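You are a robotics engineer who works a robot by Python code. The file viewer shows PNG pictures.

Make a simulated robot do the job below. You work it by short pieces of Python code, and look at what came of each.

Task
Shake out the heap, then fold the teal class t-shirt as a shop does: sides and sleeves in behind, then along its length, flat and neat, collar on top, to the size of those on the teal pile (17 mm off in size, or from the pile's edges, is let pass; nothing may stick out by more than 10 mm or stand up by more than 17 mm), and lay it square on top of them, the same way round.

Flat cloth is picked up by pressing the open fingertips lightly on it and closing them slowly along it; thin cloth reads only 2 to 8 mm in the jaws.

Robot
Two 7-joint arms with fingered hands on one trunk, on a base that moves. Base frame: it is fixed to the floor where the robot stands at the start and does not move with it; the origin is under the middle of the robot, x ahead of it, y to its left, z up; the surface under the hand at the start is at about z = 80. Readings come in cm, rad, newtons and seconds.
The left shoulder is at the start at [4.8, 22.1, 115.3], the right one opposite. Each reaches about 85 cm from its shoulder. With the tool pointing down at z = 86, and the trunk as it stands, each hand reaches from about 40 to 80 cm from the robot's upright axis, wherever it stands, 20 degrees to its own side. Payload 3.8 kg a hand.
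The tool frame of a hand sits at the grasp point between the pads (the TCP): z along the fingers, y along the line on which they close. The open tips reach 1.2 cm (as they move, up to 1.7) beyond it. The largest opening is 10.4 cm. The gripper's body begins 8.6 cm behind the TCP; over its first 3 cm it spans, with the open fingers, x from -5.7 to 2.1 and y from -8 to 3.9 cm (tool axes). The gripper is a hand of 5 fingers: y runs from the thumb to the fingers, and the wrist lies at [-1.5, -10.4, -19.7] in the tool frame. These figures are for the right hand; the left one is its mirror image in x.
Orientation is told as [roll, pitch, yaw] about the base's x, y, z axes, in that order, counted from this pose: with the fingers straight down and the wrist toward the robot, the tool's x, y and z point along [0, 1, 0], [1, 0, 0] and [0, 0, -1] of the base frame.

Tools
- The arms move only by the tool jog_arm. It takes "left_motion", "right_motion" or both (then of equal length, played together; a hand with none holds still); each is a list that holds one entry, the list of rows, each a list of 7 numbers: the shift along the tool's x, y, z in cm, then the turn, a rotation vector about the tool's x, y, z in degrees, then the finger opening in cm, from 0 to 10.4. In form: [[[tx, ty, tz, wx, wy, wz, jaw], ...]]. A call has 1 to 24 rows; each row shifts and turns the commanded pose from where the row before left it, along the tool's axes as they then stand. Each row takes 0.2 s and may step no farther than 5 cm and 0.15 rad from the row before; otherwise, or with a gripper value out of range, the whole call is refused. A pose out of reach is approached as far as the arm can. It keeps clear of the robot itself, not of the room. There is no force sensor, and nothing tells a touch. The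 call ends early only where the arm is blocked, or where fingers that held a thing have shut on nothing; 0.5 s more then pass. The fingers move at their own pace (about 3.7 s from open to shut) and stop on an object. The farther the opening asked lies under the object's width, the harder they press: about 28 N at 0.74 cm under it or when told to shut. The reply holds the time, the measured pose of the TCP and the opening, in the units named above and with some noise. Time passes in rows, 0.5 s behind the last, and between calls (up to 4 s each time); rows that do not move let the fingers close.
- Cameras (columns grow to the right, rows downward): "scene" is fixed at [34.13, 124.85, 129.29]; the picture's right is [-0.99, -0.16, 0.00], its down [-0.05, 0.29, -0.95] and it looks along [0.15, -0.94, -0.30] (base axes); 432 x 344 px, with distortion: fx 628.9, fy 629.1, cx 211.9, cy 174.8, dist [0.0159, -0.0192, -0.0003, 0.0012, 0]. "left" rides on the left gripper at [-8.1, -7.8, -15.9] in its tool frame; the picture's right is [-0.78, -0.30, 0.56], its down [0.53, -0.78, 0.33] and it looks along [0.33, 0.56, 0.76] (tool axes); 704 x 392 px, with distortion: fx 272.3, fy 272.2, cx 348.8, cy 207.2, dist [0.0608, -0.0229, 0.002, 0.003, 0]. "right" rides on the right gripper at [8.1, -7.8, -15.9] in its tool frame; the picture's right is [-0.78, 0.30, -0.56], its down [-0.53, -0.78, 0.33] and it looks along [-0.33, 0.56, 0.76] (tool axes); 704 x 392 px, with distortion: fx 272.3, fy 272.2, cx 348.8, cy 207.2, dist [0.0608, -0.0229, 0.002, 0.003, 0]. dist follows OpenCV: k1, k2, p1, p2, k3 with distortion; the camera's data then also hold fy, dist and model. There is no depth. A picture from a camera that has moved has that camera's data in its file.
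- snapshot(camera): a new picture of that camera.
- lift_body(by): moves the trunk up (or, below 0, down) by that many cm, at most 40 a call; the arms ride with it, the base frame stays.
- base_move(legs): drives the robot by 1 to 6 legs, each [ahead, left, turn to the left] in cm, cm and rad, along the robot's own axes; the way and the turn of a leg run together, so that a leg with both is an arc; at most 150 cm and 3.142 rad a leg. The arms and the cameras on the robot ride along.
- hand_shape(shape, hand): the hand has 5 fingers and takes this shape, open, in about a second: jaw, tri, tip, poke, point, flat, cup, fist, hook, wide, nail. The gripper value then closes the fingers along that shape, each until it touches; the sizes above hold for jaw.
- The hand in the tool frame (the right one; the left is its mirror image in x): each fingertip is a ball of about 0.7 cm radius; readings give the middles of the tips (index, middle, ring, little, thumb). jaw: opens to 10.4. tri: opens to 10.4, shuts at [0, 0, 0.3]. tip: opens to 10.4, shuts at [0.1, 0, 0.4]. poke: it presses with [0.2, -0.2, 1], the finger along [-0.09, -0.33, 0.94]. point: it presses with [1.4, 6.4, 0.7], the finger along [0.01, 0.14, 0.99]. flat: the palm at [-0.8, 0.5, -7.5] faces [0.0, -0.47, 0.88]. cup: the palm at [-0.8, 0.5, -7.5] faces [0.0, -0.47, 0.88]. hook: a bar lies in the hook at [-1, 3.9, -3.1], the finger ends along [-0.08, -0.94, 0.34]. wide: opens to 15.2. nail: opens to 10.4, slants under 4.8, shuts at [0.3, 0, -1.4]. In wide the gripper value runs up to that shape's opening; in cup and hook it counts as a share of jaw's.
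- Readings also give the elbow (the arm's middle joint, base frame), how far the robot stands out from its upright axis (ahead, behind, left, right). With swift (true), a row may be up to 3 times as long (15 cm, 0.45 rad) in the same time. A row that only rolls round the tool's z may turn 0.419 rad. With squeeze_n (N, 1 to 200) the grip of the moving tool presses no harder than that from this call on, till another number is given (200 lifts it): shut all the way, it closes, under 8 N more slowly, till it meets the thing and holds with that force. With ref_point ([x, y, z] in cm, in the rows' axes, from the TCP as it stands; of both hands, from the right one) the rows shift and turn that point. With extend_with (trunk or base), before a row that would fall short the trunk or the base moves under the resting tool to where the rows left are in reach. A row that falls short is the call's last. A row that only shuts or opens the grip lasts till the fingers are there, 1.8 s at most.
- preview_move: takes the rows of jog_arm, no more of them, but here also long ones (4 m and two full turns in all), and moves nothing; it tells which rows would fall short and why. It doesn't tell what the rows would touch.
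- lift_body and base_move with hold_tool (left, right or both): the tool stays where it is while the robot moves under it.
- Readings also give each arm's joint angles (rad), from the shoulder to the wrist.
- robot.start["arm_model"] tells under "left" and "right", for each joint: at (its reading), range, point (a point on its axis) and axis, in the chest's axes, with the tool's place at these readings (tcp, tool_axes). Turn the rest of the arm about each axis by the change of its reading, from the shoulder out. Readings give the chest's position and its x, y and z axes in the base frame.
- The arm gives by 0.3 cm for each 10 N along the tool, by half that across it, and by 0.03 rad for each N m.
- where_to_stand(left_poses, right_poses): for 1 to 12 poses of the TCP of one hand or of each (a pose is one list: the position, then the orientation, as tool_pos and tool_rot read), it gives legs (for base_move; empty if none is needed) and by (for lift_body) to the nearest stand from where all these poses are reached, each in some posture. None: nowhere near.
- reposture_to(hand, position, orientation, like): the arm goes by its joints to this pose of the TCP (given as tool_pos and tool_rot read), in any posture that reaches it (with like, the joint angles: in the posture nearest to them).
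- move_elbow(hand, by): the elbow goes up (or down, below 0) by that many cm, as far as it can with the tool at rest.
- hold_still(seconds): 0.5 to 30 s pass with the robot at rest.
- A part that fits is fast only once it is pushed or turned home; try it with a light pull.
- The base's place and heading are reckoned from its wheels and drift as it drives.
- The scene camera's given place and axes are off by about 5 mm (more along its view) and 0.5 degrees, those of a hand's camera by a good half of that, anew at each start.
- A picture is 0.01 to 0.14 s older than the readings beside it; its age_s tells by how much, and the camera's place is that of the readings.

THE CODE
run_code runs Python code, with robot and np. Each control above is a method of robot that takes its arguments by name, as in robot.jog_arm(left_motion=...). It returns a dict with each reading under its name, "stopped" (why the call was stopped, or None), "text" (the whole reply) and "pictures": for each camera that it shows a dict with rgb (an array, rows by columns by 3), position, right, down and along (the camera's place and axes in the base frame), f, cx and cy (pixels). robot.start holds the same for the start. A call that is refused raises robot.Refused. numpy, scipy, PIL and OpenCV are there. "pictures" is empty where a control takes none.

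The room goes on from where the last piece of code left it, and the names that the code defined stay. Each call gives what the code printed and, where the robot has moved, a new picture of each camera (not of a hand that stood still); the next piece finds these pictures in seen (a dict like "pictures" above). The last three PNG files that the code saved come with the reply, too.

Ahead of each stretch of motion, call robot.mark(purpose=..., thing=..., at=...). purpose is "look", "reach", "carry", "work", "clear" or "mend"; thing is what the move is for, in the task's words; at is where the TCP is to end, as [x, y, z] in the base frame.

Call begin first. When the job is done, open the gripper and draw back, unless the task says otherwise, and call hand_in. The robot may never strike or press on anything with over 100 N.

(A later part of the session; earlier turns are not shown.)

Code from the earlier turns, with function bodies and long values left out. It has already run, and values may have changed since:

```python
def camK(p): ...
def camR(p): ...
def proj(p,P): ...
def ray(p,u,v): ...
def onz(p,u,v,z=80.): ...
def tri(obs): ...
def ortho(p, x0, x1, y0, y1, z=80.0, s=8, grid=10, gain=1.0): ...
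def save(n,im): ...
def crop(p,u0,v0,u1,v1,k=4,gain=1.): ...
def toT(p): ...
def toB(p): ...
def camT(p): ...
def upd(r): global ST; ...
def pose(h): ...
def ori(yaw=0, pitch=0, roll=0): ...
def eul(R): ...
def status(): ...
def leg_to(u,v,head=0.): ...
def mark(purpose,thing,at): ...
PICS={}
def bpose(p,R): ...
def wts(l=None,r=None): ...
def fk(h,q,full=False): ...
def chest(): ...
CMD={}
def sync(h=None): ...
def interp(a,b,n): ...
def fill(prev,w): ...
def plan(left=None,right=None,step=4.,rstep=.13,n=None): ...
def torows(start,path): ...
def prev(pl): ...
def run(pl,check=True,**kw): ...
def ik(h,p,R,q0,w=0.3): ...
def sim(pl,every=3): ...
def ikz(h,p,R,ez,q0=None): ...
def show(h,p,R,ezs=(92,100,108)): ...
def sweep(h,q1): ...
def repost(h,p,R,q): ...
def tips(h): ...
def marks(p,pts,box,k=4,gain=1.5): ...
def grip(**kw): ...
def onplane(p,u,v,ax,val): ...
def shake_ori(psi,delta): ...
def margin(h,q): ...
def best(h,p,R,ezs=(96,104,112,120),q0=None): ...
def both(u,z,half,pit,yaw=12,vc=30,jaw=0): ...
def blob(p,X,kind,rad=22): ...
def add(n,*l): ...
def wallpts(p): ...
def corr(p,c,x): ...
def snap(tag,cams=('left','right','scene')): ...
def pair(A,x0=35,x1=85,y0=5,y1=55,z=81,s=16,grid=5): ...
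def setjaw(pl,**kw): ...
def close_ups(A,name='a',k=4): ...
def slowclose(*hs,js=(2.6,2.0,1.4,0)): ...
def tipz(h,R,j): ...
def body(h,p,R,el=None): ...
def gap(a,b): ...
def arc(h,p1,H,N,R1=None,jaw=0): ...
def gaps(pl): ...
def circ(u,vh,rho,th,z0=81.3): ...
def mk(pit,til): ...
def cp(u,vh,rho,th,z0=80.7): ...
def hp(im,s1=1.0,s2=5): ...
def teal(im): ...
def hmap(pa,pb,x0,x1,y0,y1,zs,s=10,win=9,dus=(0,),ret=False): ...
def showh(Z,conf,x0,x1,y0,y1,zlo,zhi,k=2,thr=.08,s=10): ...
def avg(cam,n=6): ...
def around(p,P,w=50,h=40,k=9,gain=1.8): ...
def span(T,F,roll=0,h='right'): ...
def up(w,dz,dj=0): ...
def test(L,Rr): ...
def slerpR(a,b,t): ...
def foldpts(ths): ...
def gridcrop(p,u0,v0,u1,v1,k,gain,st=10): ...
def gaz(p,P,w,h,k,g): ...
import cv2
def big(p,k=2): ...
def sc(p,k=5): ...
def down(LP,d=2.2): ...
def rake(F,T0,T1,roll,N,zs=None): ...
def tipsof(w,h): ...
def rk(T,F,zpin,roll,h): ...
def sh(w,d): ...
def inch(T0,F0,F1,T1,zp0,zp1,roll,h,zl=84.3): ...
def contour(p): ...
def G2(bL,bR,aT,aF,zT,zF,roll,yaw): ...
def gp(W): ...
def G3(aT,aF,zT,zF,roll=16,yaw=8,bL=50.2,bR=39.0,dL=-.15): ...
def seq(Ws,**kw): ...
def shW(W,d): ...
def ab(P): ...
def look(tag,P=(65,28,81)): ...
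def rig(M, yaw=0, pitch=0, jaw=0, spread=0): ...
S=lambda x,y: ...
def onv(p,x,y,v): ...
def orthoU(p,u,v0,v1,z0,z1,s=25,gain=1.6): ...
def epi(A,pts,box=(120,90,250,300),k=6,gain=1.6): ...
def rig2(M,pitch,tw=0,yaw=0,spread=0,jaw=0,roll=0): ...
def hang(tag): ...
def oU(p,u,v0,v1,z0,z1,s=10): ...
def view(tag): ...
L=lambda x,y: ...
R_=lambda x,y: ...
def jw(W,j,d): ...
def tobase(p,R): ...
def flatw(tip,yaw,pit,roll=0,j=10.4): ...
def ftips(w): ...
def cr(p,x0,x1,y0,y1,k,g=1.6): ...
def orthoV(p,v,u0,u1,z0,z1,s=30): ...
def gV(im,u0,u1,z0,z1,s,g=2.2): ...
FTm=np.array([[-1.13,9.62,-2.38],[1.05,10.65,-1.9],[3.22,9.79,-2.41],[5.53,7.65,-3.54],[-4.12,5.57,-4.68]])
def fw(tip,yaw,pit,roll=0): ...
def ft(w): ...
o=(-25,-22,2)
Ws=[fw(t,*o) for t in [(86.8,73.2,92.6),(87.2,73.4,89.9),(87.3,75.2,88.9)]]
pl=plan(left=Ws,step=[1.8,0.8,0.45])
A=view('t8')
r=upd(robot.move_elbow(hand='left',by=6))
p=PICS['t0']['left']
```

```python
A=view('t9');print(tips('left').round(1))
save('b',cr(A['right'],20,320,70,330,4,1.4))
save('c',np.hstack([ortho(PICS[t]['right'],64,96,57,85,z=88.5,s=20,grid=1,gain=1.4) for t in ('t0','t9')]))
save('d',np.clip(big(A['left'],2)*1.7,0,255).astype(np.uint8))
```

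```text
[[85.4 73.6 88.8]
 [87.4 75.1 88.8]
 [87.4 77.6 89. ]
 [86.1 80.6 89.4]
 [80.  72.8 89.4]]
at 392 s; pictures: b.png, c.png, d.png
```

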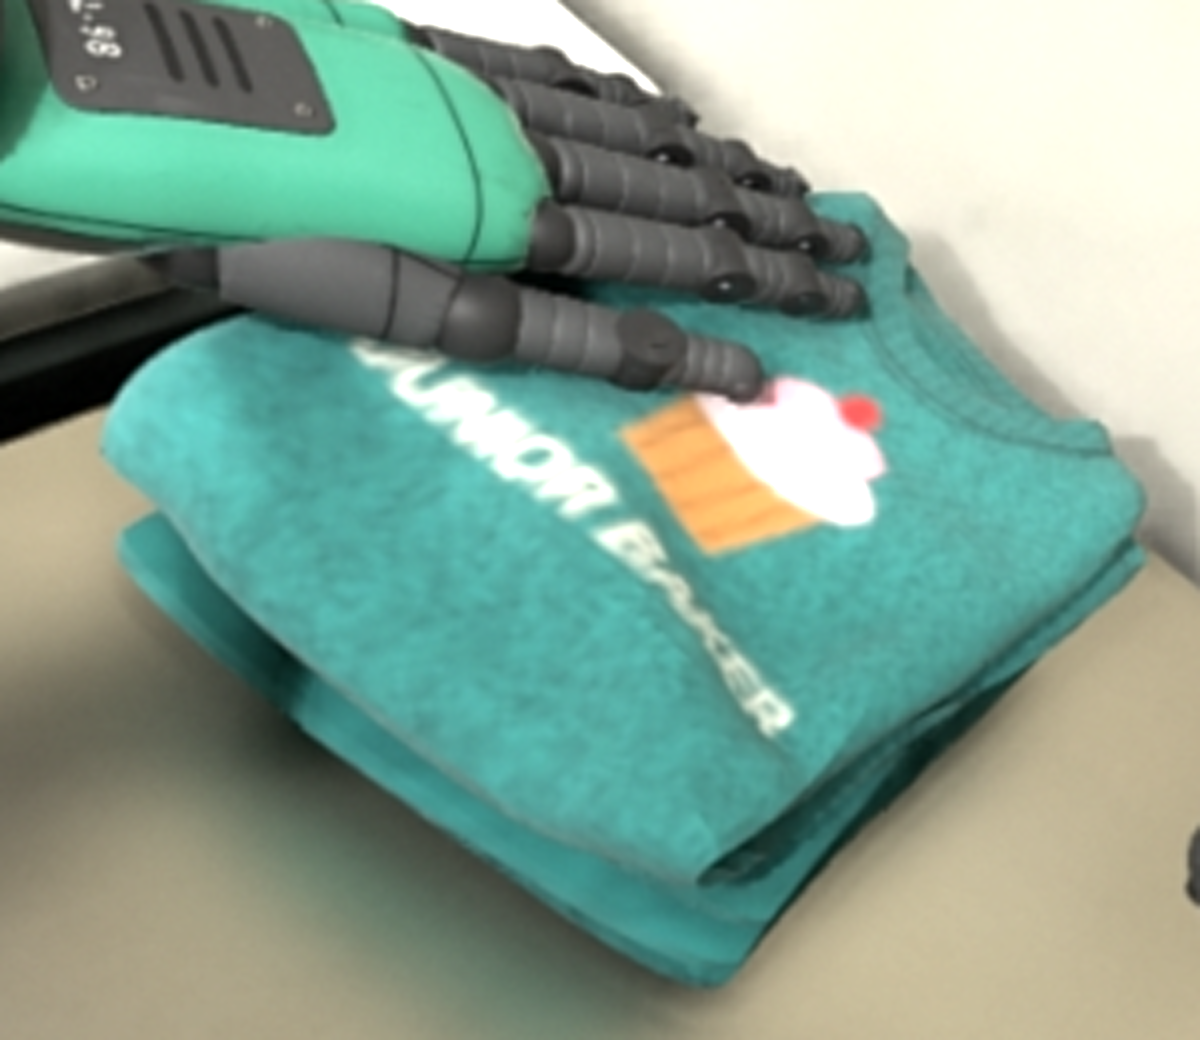

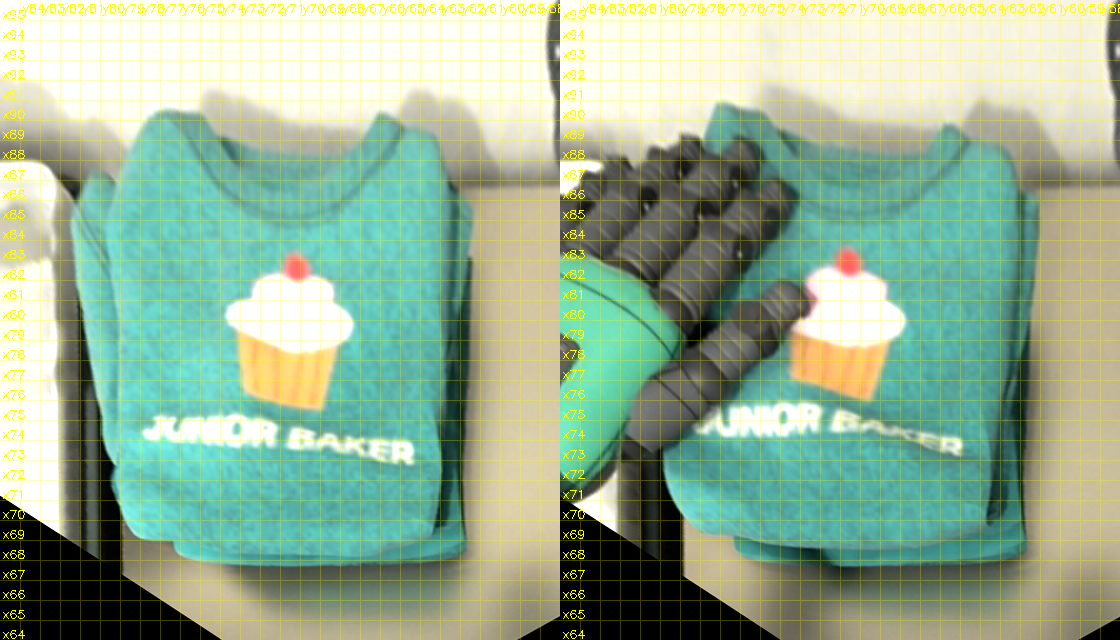

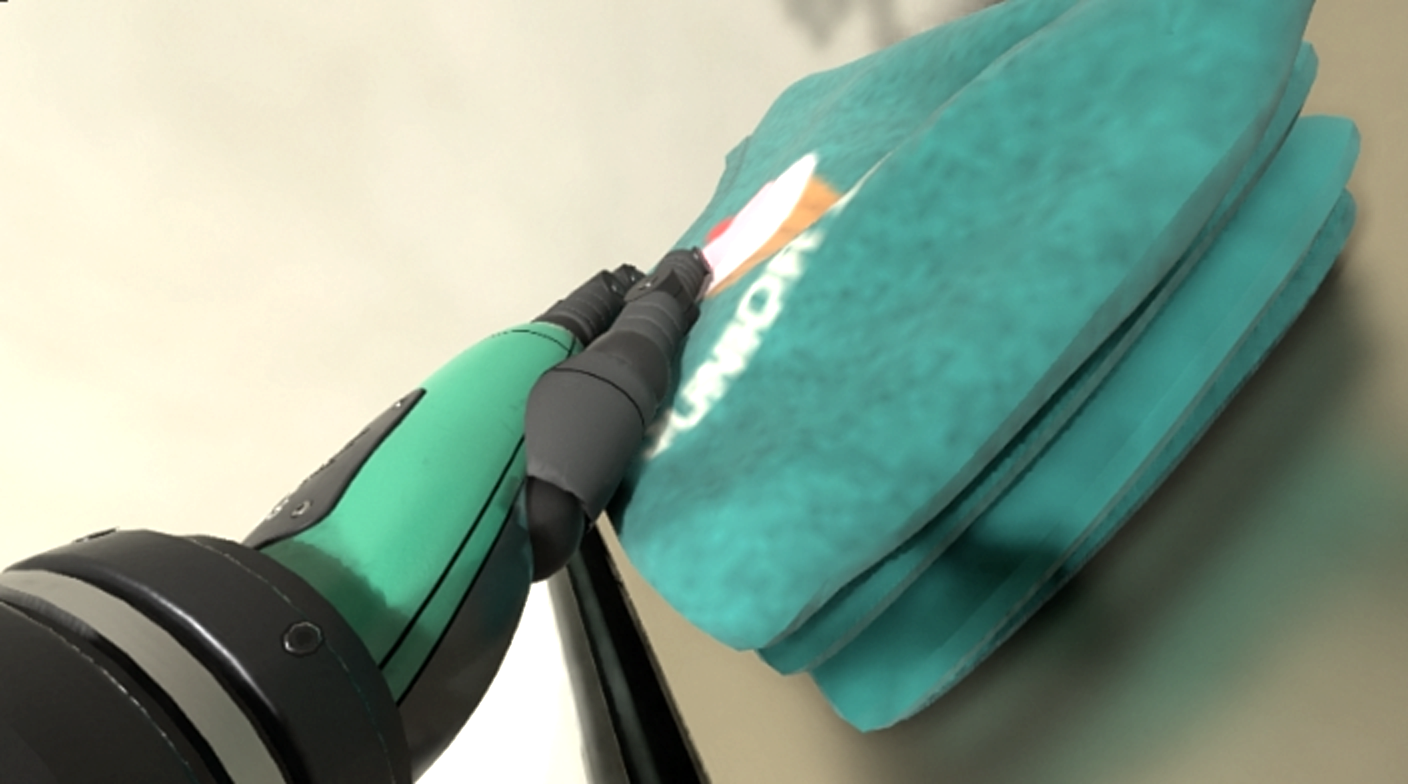

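```python
w=CMD['left']
Ws=[sh(w,(0,0,-.7)),sh(w,(0,0,-.7)),sh(w,(0,-.2,2.5)),fw((83.5,77.5,97.5),-33,-12,6)]
pl=plan(left=Ws,step=[0.35,1,1.2,2.2],n=[0,2,0,0])
mark('work','teal class t-shirt',Ws[-1][0])
r=run(pl)
A=view('t10');print(tips('left').round(1),A['left']['position'])
zs=np.arange(86,92.6,.15)
Z,conf,du=hmap(A['left'],A['right'],66,94,59,84,zs,win=8,dus=(0,.3,.6));print(du)
save('a',showh(Z,conf,66,94,59,84,87,92,k=4))
save('b',cr(A['right'],20,320,70,330,4,1.4))
save('c',pair(A,64,96,57,85,89,24,1))
```

```text
preview 12 rows: ok
left err [-0.03 -0.06 -0.1 ] 0.3 tips [[-1.23, 9.71, -2.43], [1.07, 10.68, -2.04], [3.33, 9.78, -2.39], [5.53, 7.65, -3.54], [-4.12, 5.57, -4.68]]
left [74.62 82.18 93.23] rpy [  5.9 -12.  -32.7] open 0.0 elbow [ 38. 106.  97.] q [1.395, 0.628, -0.801, 1.557, 0.988, -1.196, 0.084]
right [ 72.91  56.68 101.01] rpy [  3.9 -14.   14.1] open 3.17 elbow [40. 41. 92.] q [1.253, 0.211, -0.279, 1.655, 0.469, -1.644, 0.206]
base [ 6.1 68.3] 0.005 chest [ 10.5  68.6 106.3] t 394.5 stopped None
[[81.4 76.1 97.5]
 [83.5 77.5 97.5]
 [83.9 79.9 97.9]
 [83.  82.9 98.8]
 [76.  75.9 98.5]] [ 60.29173898  79.8066402  106.62560121]
0.3
at 395 s; pictures: scene, left, a.png, b.png, c.png
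```

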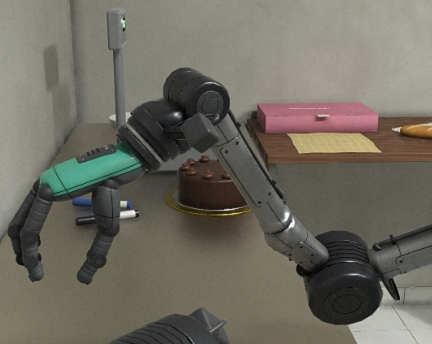

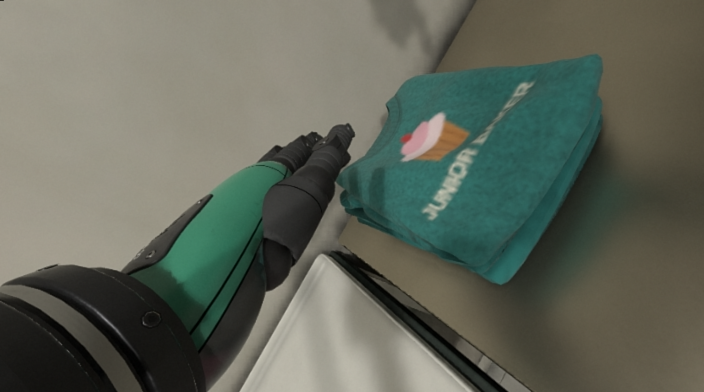

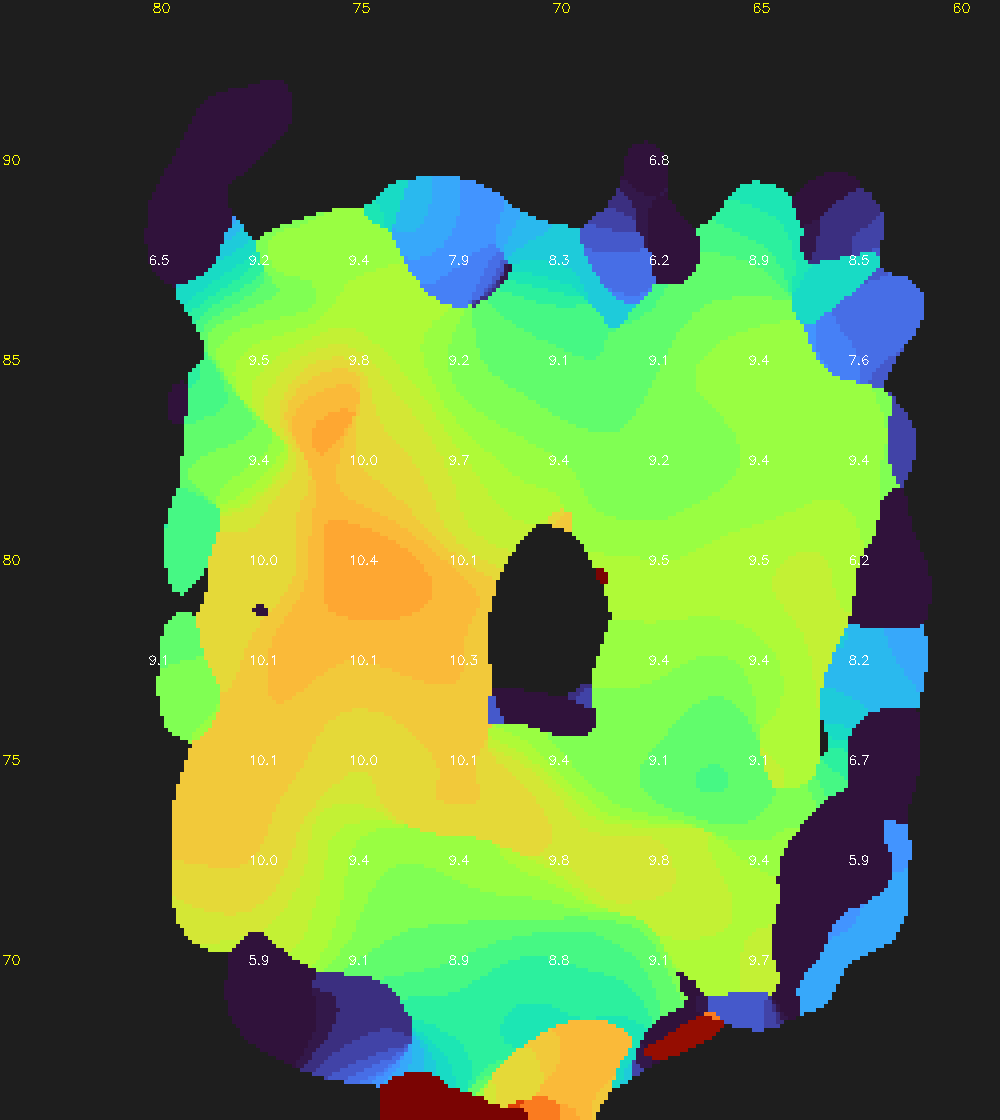

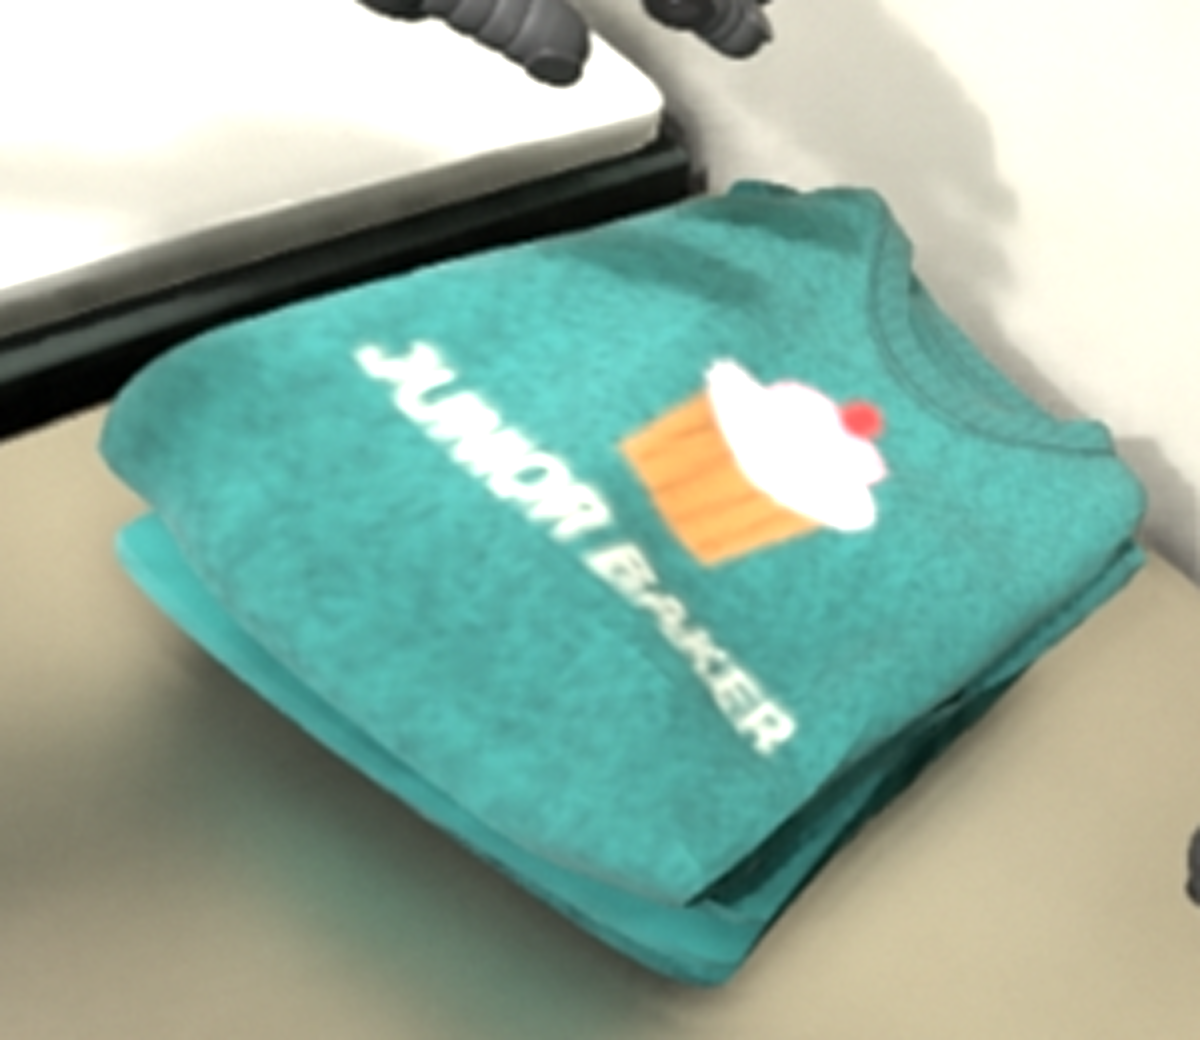

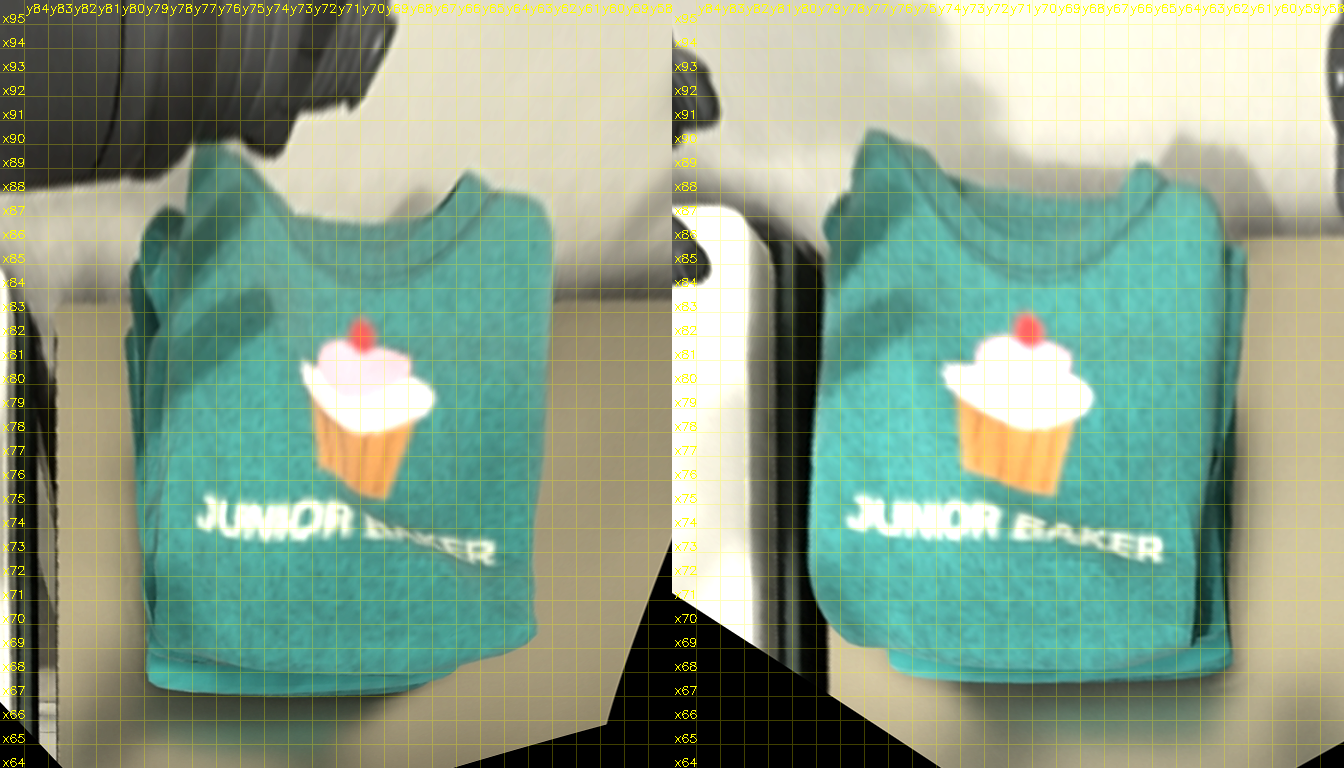

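```python
FTr=FTm*np.array([-1,1,1])
def fwr(tip,yaw,pit,roll=0):
    R=ori(yaw,pit,roll);return (np.array(tip,float)-R@FTr[1],R,10.4)
def ftr(w): return (w[0]+FTr@w[1].T).round(1).tolist()
for y in (58,52,46):
    Ws=[fwr((84,56,98),y,-14,-3),fwr((86.5,59,89),y,-17,-3),fwr((87,60,87.2),y,-17,-3),fwr((87,62.8,87.2),y,-17,-3)]
    pl=plan(right=Ws,step=[3,2,1,.5])
    t=robot.preview_move(right_motion=[torows(CMD['right'],pl['right'][:24])])['text']
    print(y,len(pl['right']),t.split('\n')[0][:200],ftr(Ws[-1]));sim(pl,5)
```

```text
58 21 every row is in reach [[84.6, 63.0, 87.2], [87.0, 62.8, 87.2], [88.3, 60.8, 87.5], [88.9, 57.6, 88.1], [79.5, 60.9, 88.1]]
right 4 [77. 50. 95.] e0.00 [ 1.31  0.31 -0.13  1.18  0.96 -1.53 -0.68] elb [40. 38. 94.] wr [ 68.  37. 111.]
right 9 [80. 50. 87.] e0.00 [ 1.3   0.26 -0.13  0.92  1.02 -1.41 -0.99] elb [41. 39. 94.] wr [ 72.  37. 103.]
right 14 [81. 52. 82.] e0.00 [ 1.29  0.21 -0.13  0.78  1.02 -1.29 -1.09] elb [41. 41. 93.] wr [73. 39. 98.]
right 19 [81. 55. 82.] e0.00 [ 1.28  0.18 -0.15  0.81  1.   -1.27 -1.05] elb [41. 42. 93.] wr [73. 41. 98.]
right 20 [81. 55. 82.] e0.00 [ 1.28  0.17 -0.15  0.82  1.   -1.26 -1.05] elb [41. 42. 93.] wr [73. 42. 98.]
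52 20 every row is in reach [[84.6, 63.3, 87.2], [87.0, 62.8, 87.2], [88.1, 60.7, 87.5], [88.4, 57.4, 88.1], [79.4, 61.7, 88.1]]
right 4 [77. 49. 94.] e0.00 [ 1.29  0.32 -0.13  1.17  0.97 -1.52 -0.73] elb [40. 38. 94.] wr [ 68.  37. 110.]
right 9 [79. 51. 86.] e0.00 [ 1.19  0.26 -0.14  1.08  0.96 -1.33 -0.85] elb [39. 40. 91.] wr [ 70.  39. 102.]
right 14 [80. 53. 82.] e0.00 [ 1.17  0.21 -0.15  1.    0.95 -1.24 -0.9 ] elb [39. 41. 90.] wr [71. 41. 98.]
right 19 [80. 56. 82.] e0.00 [ 1.17  0.18 -0.17  1.02  0.92 -1.22 -0.86] elb [39. 42. 90.] wr [71. 43. 98.]
46 20 every row is in reach [[84.7, 63.5, 87.2], [87.0, 62.8, 87.2], [87.8, 60.6, 87.5], [87.8, 57.3, 88.1], [79.3, 62.5, 88.1]]
right 4 [76. 50. 94.] e0.00 [ 1.22  0.33 -0.14  1.31  0.9  -1.49 -0.58] elb [39. 38. 92.] wr [ 66.  39. 110.]
right 9 [79. 52. 86.] e0.00 [ 1.11  0.27 -0.16  1.23  0.89 -1.29 -0.68] elb [38. 39. 89.] wr [ 68.  41. 102.]
right 14 [80. 54. 82.] e0.00 [ 1.09  0.22 -0.18  1.16  0.87 -1.2  -0.72] elb [38. 41. 88.] wr [69. 43. 98.]
right 19 [80. 57. 82.] e0.00 [ 1.09  0.19 -0.2   1.17  0.84 -1.18 -0.69] elb [38. 42. 88.] wr [69. 45. 98.]
at 395 s; pictures: scene
```

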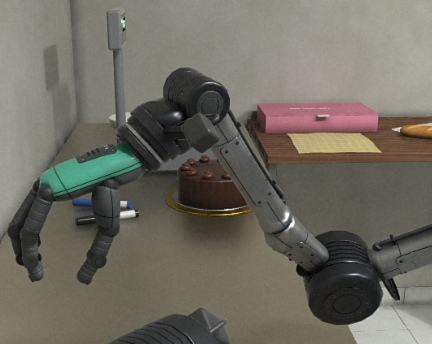

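```python
Wa=fwr((84,55.5,97.5),57,-14,-3);Wb=fwr((85,56.5,93),57,-17,-3)
mark('reach','teal class t-shirt',Wb[0])
r=upd(robot.hand_shape(shape='flat',hand='right'));CMD['right']=(CMD['right'][0],CMD['right'][1],10.4)
r=run(plan(right=[Wa],step=3));PICS['t11']={'right':avg('right',4)}
r=run(plan(right=[Wb],step=2));A=view('t12')
for k in ('t11','t12'):
    print(PICS[k]['right']['position'])
save('a',gridcrop(PICS['t11']['right'],130,0,400,260,4,1.7));save('b',gridcrop(A['right'],130,0,400,260,4,1.7))
```

```text
preview 6 rows: ok
right err [-0.01  0.07 -0.19] 0.2 tips [[1.1, 9.56, -2.45], [-1.11, 10.66, -1.92], [-3.22, 9.79, -2.41], [-5.52, 7.53, -3.59], [4.04, 5.55, -4.67]]
left [74.69 82.18 93.29] rpy [  5.9 -12.  -32.7] open 0.0 elbow [ 38. 106.  97.] q [1.396, 0.627, -0.801, 1.553, 0.988, -1.196, 0.084]
right [77.83 47.82 92.84] rpy [ -3.  -14.2  56.9] open 9.6 elbow [41. 37. 95.] q [1.347, 0.337, -0.147, 1.035, 1.044, -1.524, -0.867]
base [ 6.1 68.3] 0.005 chest [ 10.5  68.6 106.3] t 397.3 stopped None
preview 3 rows: ok
right err [ 0.06 -0.06 -0.13] 0.3 tips [[1.1, 9.56, -2.45], [-1.11, 10.66, -1.92], [-3.33, 9.74, -2.42], [-5.52, 7.53, -3.59], [4.04, 5.75, -4.7]]
left [74.72 82.16 93.28] rpy [  5.9 -12.  -32.7] open 0.0 elbow [ 38. 106.  97.] q [1.396, 0.627, -0.801, 1.553, 0.988, -1.196, 0.084]
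right [79.03 48.9  87.89] rpy [ -3.2 -17.1  56.9] open 9.6 elbow [40. 38. 93.] q [1.262, 0.307, -0.126, 1.002, 1.059, -1.412, -0.953]
base [ 6.1 68.3] 0.005 chest [ 10.5  68.6 106.3] t 398.4 stopped None
[ 64.06001691  42.97698676 105.93419824]
[ 64.83640475  43.55717728 100.3524562 ]
at 398 s; pictures: scene, right, r.png, a.png, b.png
```

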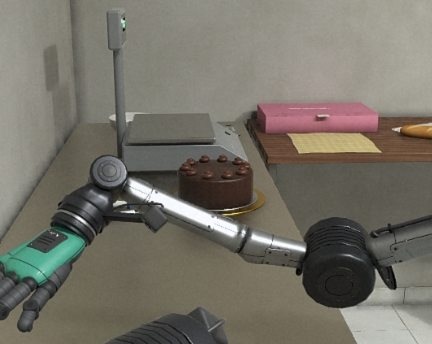

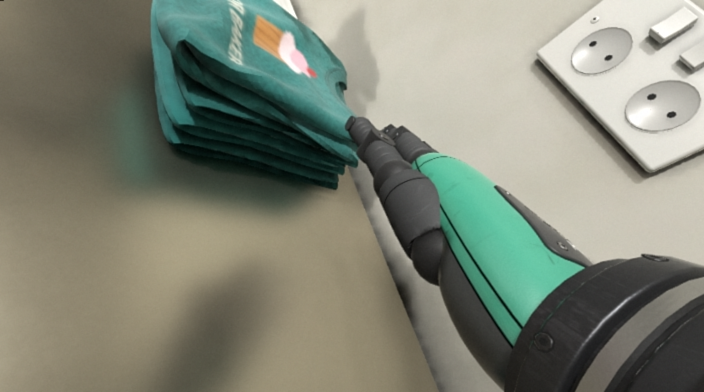

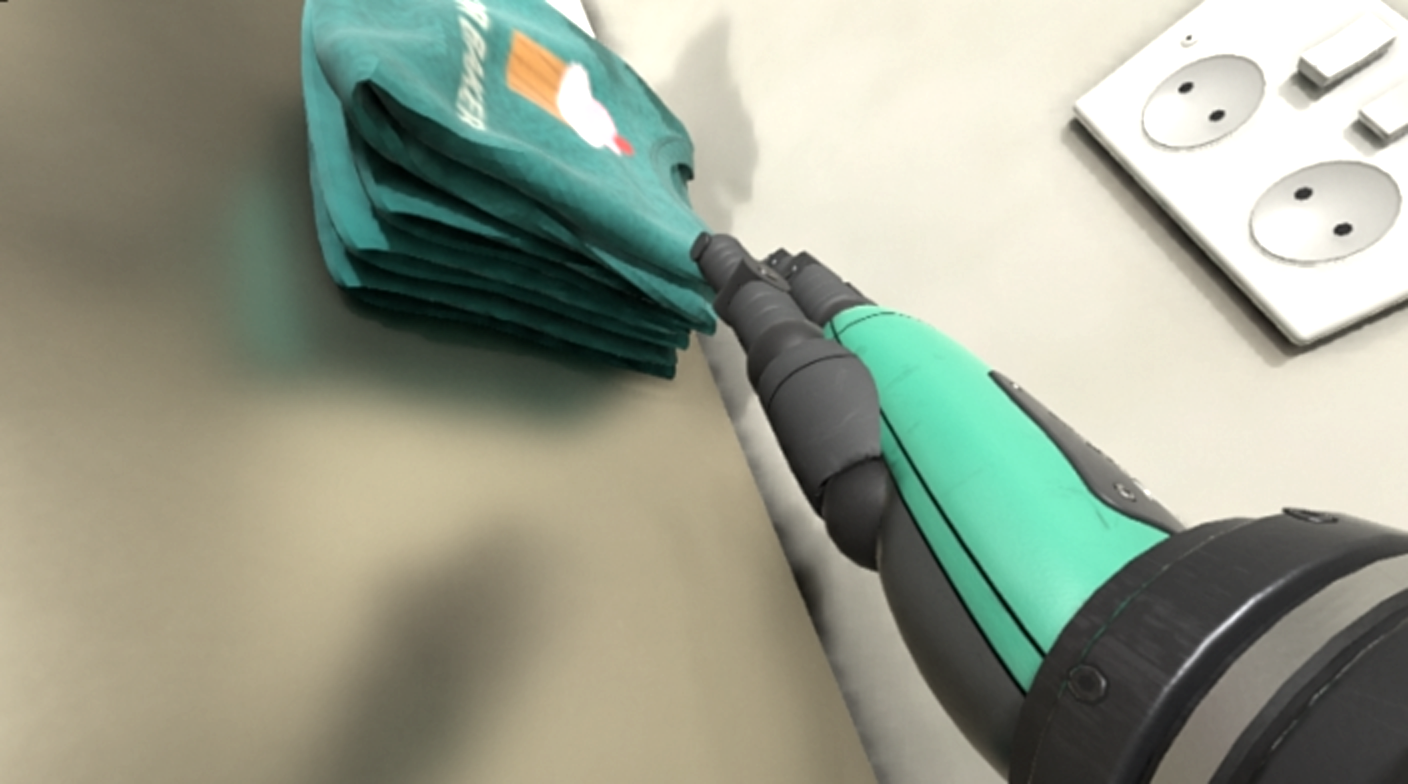

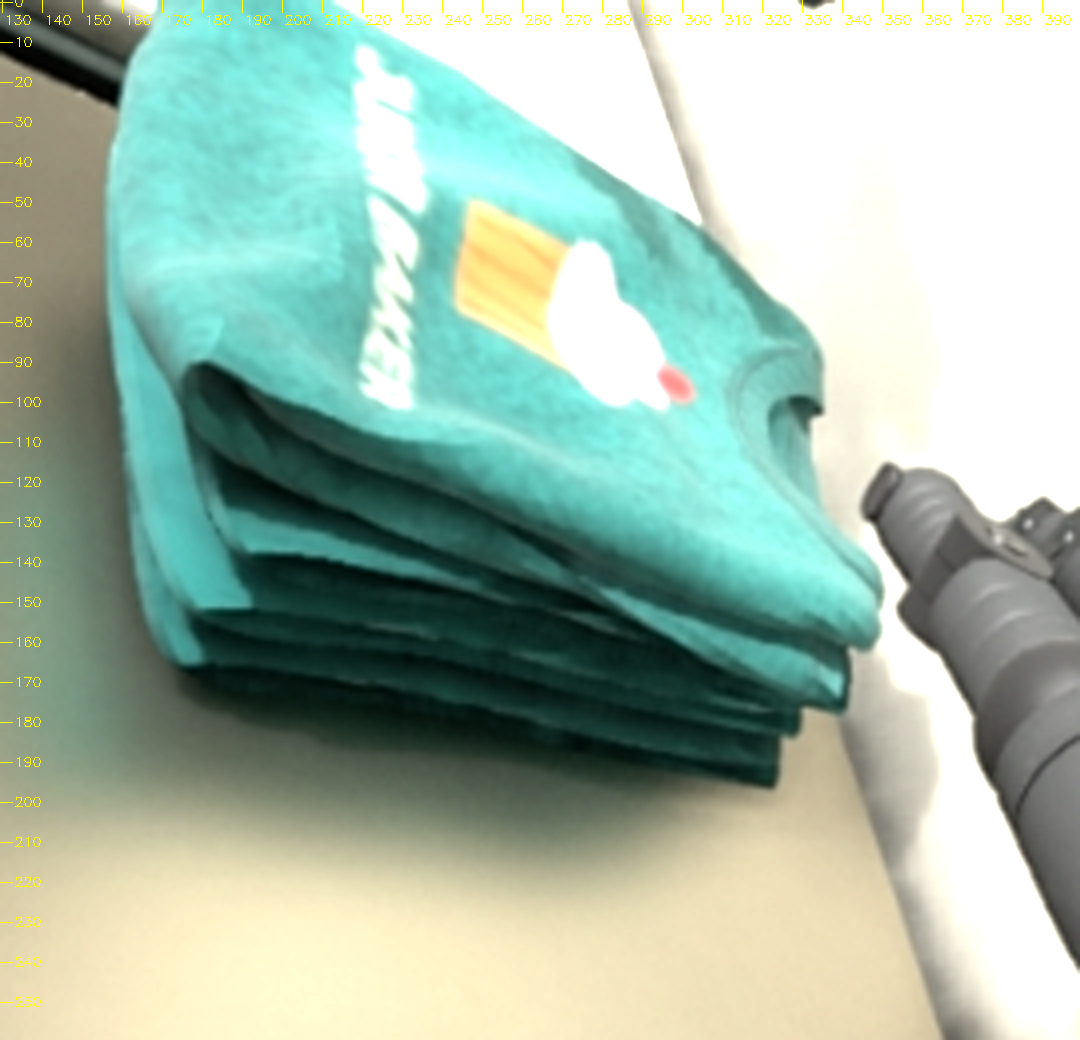

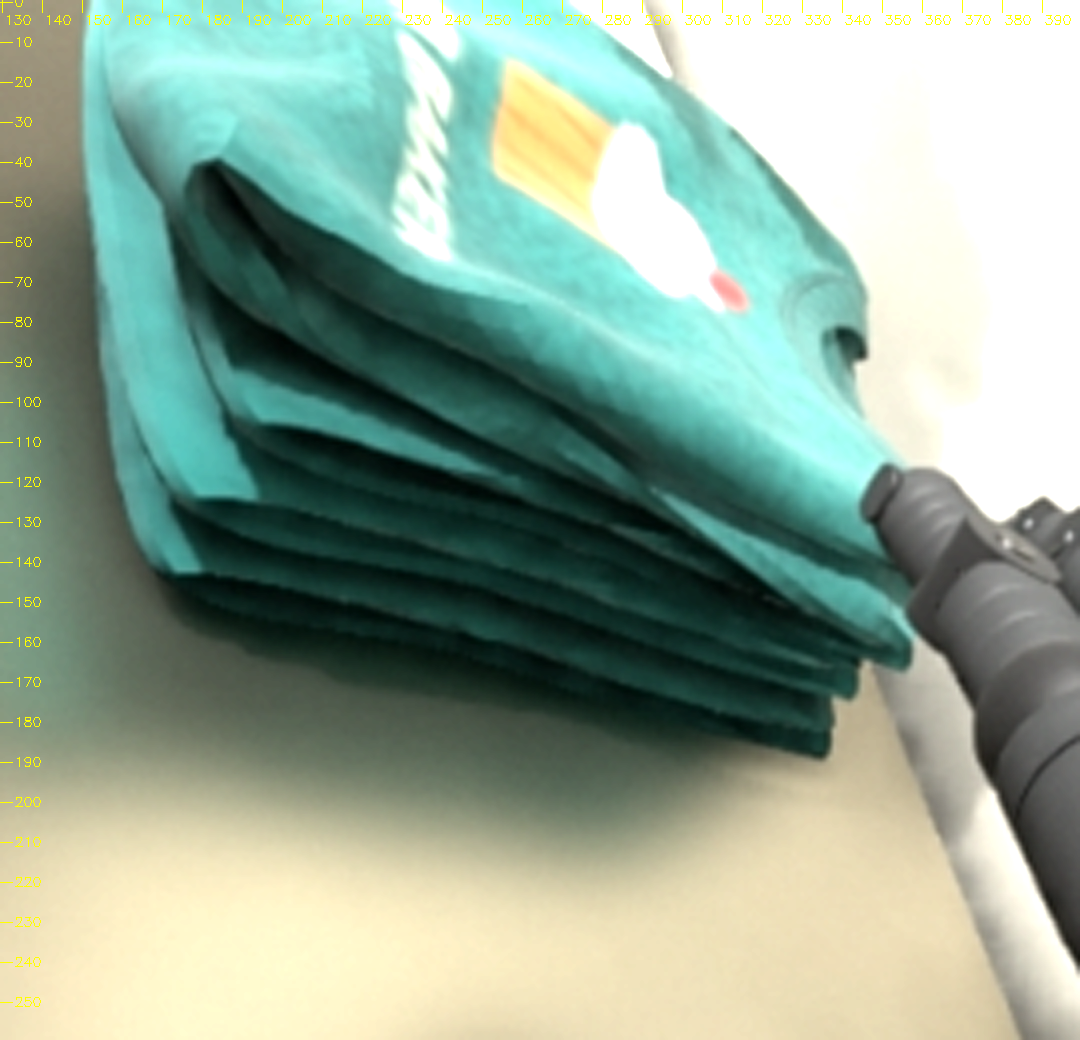

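```python
s=46
p11,p12,p10=PICS['t11']['right'],PICS['t12']['right'],PICS['t10']['right']
def gVr(p,v,u0,u1,z0,z1,s,g=2.6):
    im=orthoV(p,v,u0,u1,z0,z1,s)[:,::-1]
    im=np.clip(im*g,0,255).astype(np.uint8).copy()
    for u in range(int(np.ceil(u0)),int(u1)+1):
        x=int((u-u0)*s);cv2.line(im,(x,0),(x,im.shape[0]),(255,255,0) if u%5==0 else (110,110,0),1)
        if u%2==0: cv2.putText(im,str(u),(x+2,12),0,.45,(255,0,0),1)
    for z in range(int(np.ceil(z0)),int(z1)+1):
        y=int((z1-z)*s);cv2.line(im,(0,y),(im.shape[1],y),(255,255,0) if z%5==0 else (110,110,0),1);cv2.putText(im,str(z),(2,y-2),0,.45,(255,0,0),1)
    return im
save('a',np.vstack([gVr(p,62.4,66,93,79.5,92,s) for p in (p11,p12)]))
save('b',np.hstack([gridcrop(p11,290,120,360,205,10,2.4),gridcrop(p12,300,110,370,195,10,2.4)]))
print('hem corner',tri([(p11,340,175),(p12,356.5,163),(p10,305.5,209.5)]))
print('pile2 far',tri([(p11,328,183),(p12,342,173.5)]),'pile1 far',tri([(p11,322.5,195.5),(p12,335.5,188)]))
print('near top pile',tri([(p11,190,137),(p12,193,105)]),'2nd',tri([(p11,179,151),(p12,179,123.5)]),'3rd',tri([(p11,173,165),(p12,170,142.5)]))
print('mine near',tri([(p11,180,90),(p12,181.5,39.5),(p10,191,295)]))
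```

```text
hem corner (array([88.27636783, 61.23192301, 86.06560057]), [0.08000531840200724, 0.0872186709281688, 0.04495744365491262])
pile2 far (array([89.41435139, 62.43414618, 82.61301346]), [0.04545236978970539, 0.045452369789699854]) pile1 far (array([89.68364907, 61.57303632, 80.5647082 ]), [0.04866928816911515, 0.048669288169091544])
near top pile (array([70.8861738 , 61.97697605, 85.63324906]), [0.05443731214797731, 0.05443731214795833]) 2nd (array([70.55955059, 61.86557653, 83.61271536]), [0.05365839878381299, 0.053658398783829955]) 3rd (array([70.6530362 , 62.04935083, 81.17908131]), [0.022888127420404213, 0.022888127420429286])
mine near (array([69.23998739, 63.38711113, 89.07537686]), [0.05225240635101133, 0.09296829470261542, 0.1255757160293332])
at 398 s; pictures: a.png, b.png
```

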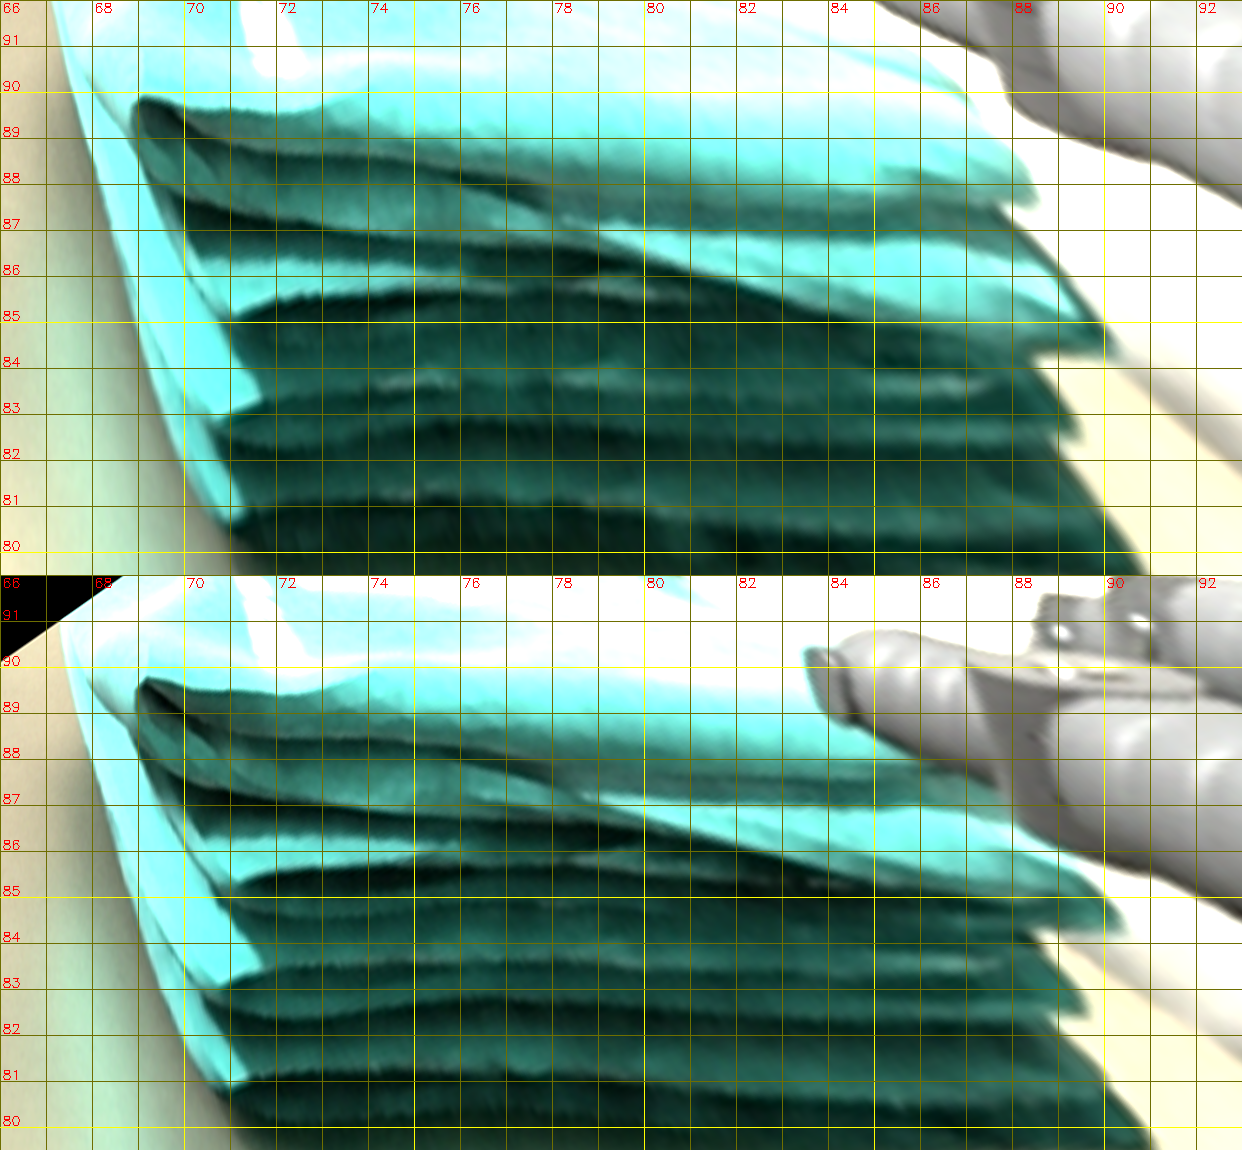

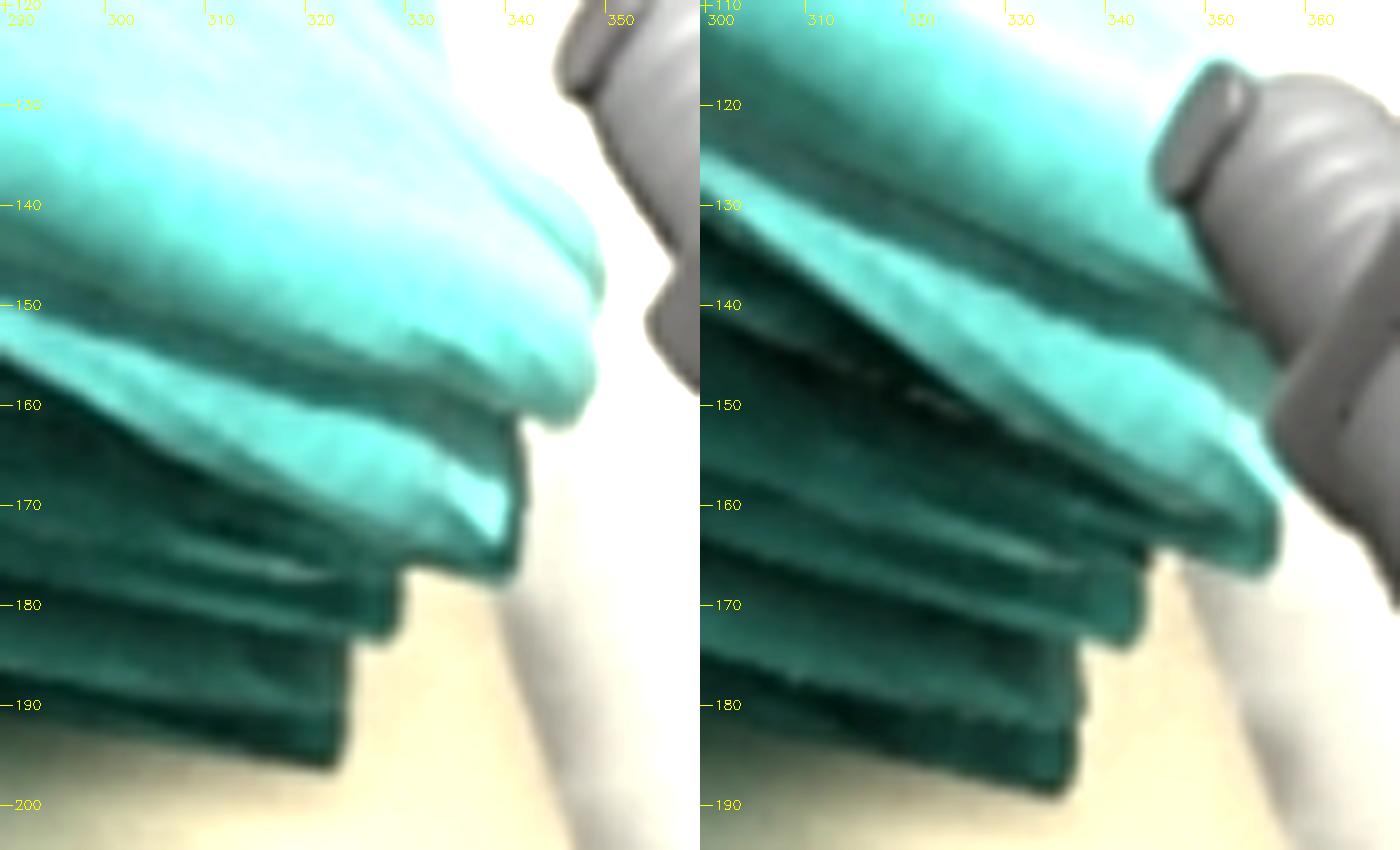

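```python
o=(57,-17,-3)
Ws=[fwr((86.8,59.3,88.2),*o),fwr((87.0,60.0,86.85),*o),fwr((87.1,62.6,86.95),*o)]
mark('mend','teal class t-shirt',Ws[-1][0])
r=run(plan(right=Ws,step=[2,.9,.5]))
A=view('t13');print(tips('right').round(1))
save('a',gridcrop(A['right'],130,0,430,260,4,2.0));save('b',cr(A['left'],330,20,640,300,4,1.8))
save('c',np.hstack([ortho(PICS[t]['left'],64,96,57,85,z=89,s=20,grid=1,gain=1.6) for t in ('t12','t13')]))
```

```text
preview 11 rows: ok
right err [ 0.01 -0.06 -0.16] 0.2 tips [[1.13, 9.75, -2.47], [-1.11, 10.66, -1.92], [-3.33, 9.74, -2.42], [-5.52, 7.53, -3.59], [4.02, 5.64, -4.77]]
left [74.71 82.16 93.27] rpy [  5.9 -11.9 -32.7] open 0.0 elbow [ 38. 106.  97.] q [1.396, 0.627, -0.801, 1.553, 0.988, -1.196, 0.084]
right [81.08 54.99 81.81] rpy [ -2.9 -17.1  56.8] open 0.0 elbow [40. 42. 92.] q [1.255, 0.187, -0.178, 0.846, 1.012, -1.241, -1.016]
base [ 6.1 68.3] 0.005 chest [ 10.5  68.6 106.3] t 401.2 stopped None
[[84.7 62.9 87. ]
 [87.2 62.5 86.8]
 [88.4 60.4 87.1]
 [88.9 57.2 87.7]
 [79.7 60.7 87.8]]
Traceback (most recent call last):
  File "code212", line 6, in <module>
    save('a',gridcrop(A['right'],130,0,430,260,4,2.0));save('b',cr(A['left'],330,20,640,300,4,1.8))
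                                                                ~~^^^^^^^^^^^^^^^^^^^^^^^^^^^^^^^^
  File "code188", line 4, in cr
    im=cv2.resize(np.asarray(p['rgb'],np.float32)[y0:y1,x0:x1],None,fx=k,fy=k,interpolation=cv2.INTER_CUBIC)
cv2.error: OpenCV(4.12.0) /io/opencv/modules/imgproc/src/resize.cpp:4208: error: (-215:Assertion failed) !ssize.empty() in function 'resize'
at 401 s; pictures: scene, right, l.png, r.png, a.png
```

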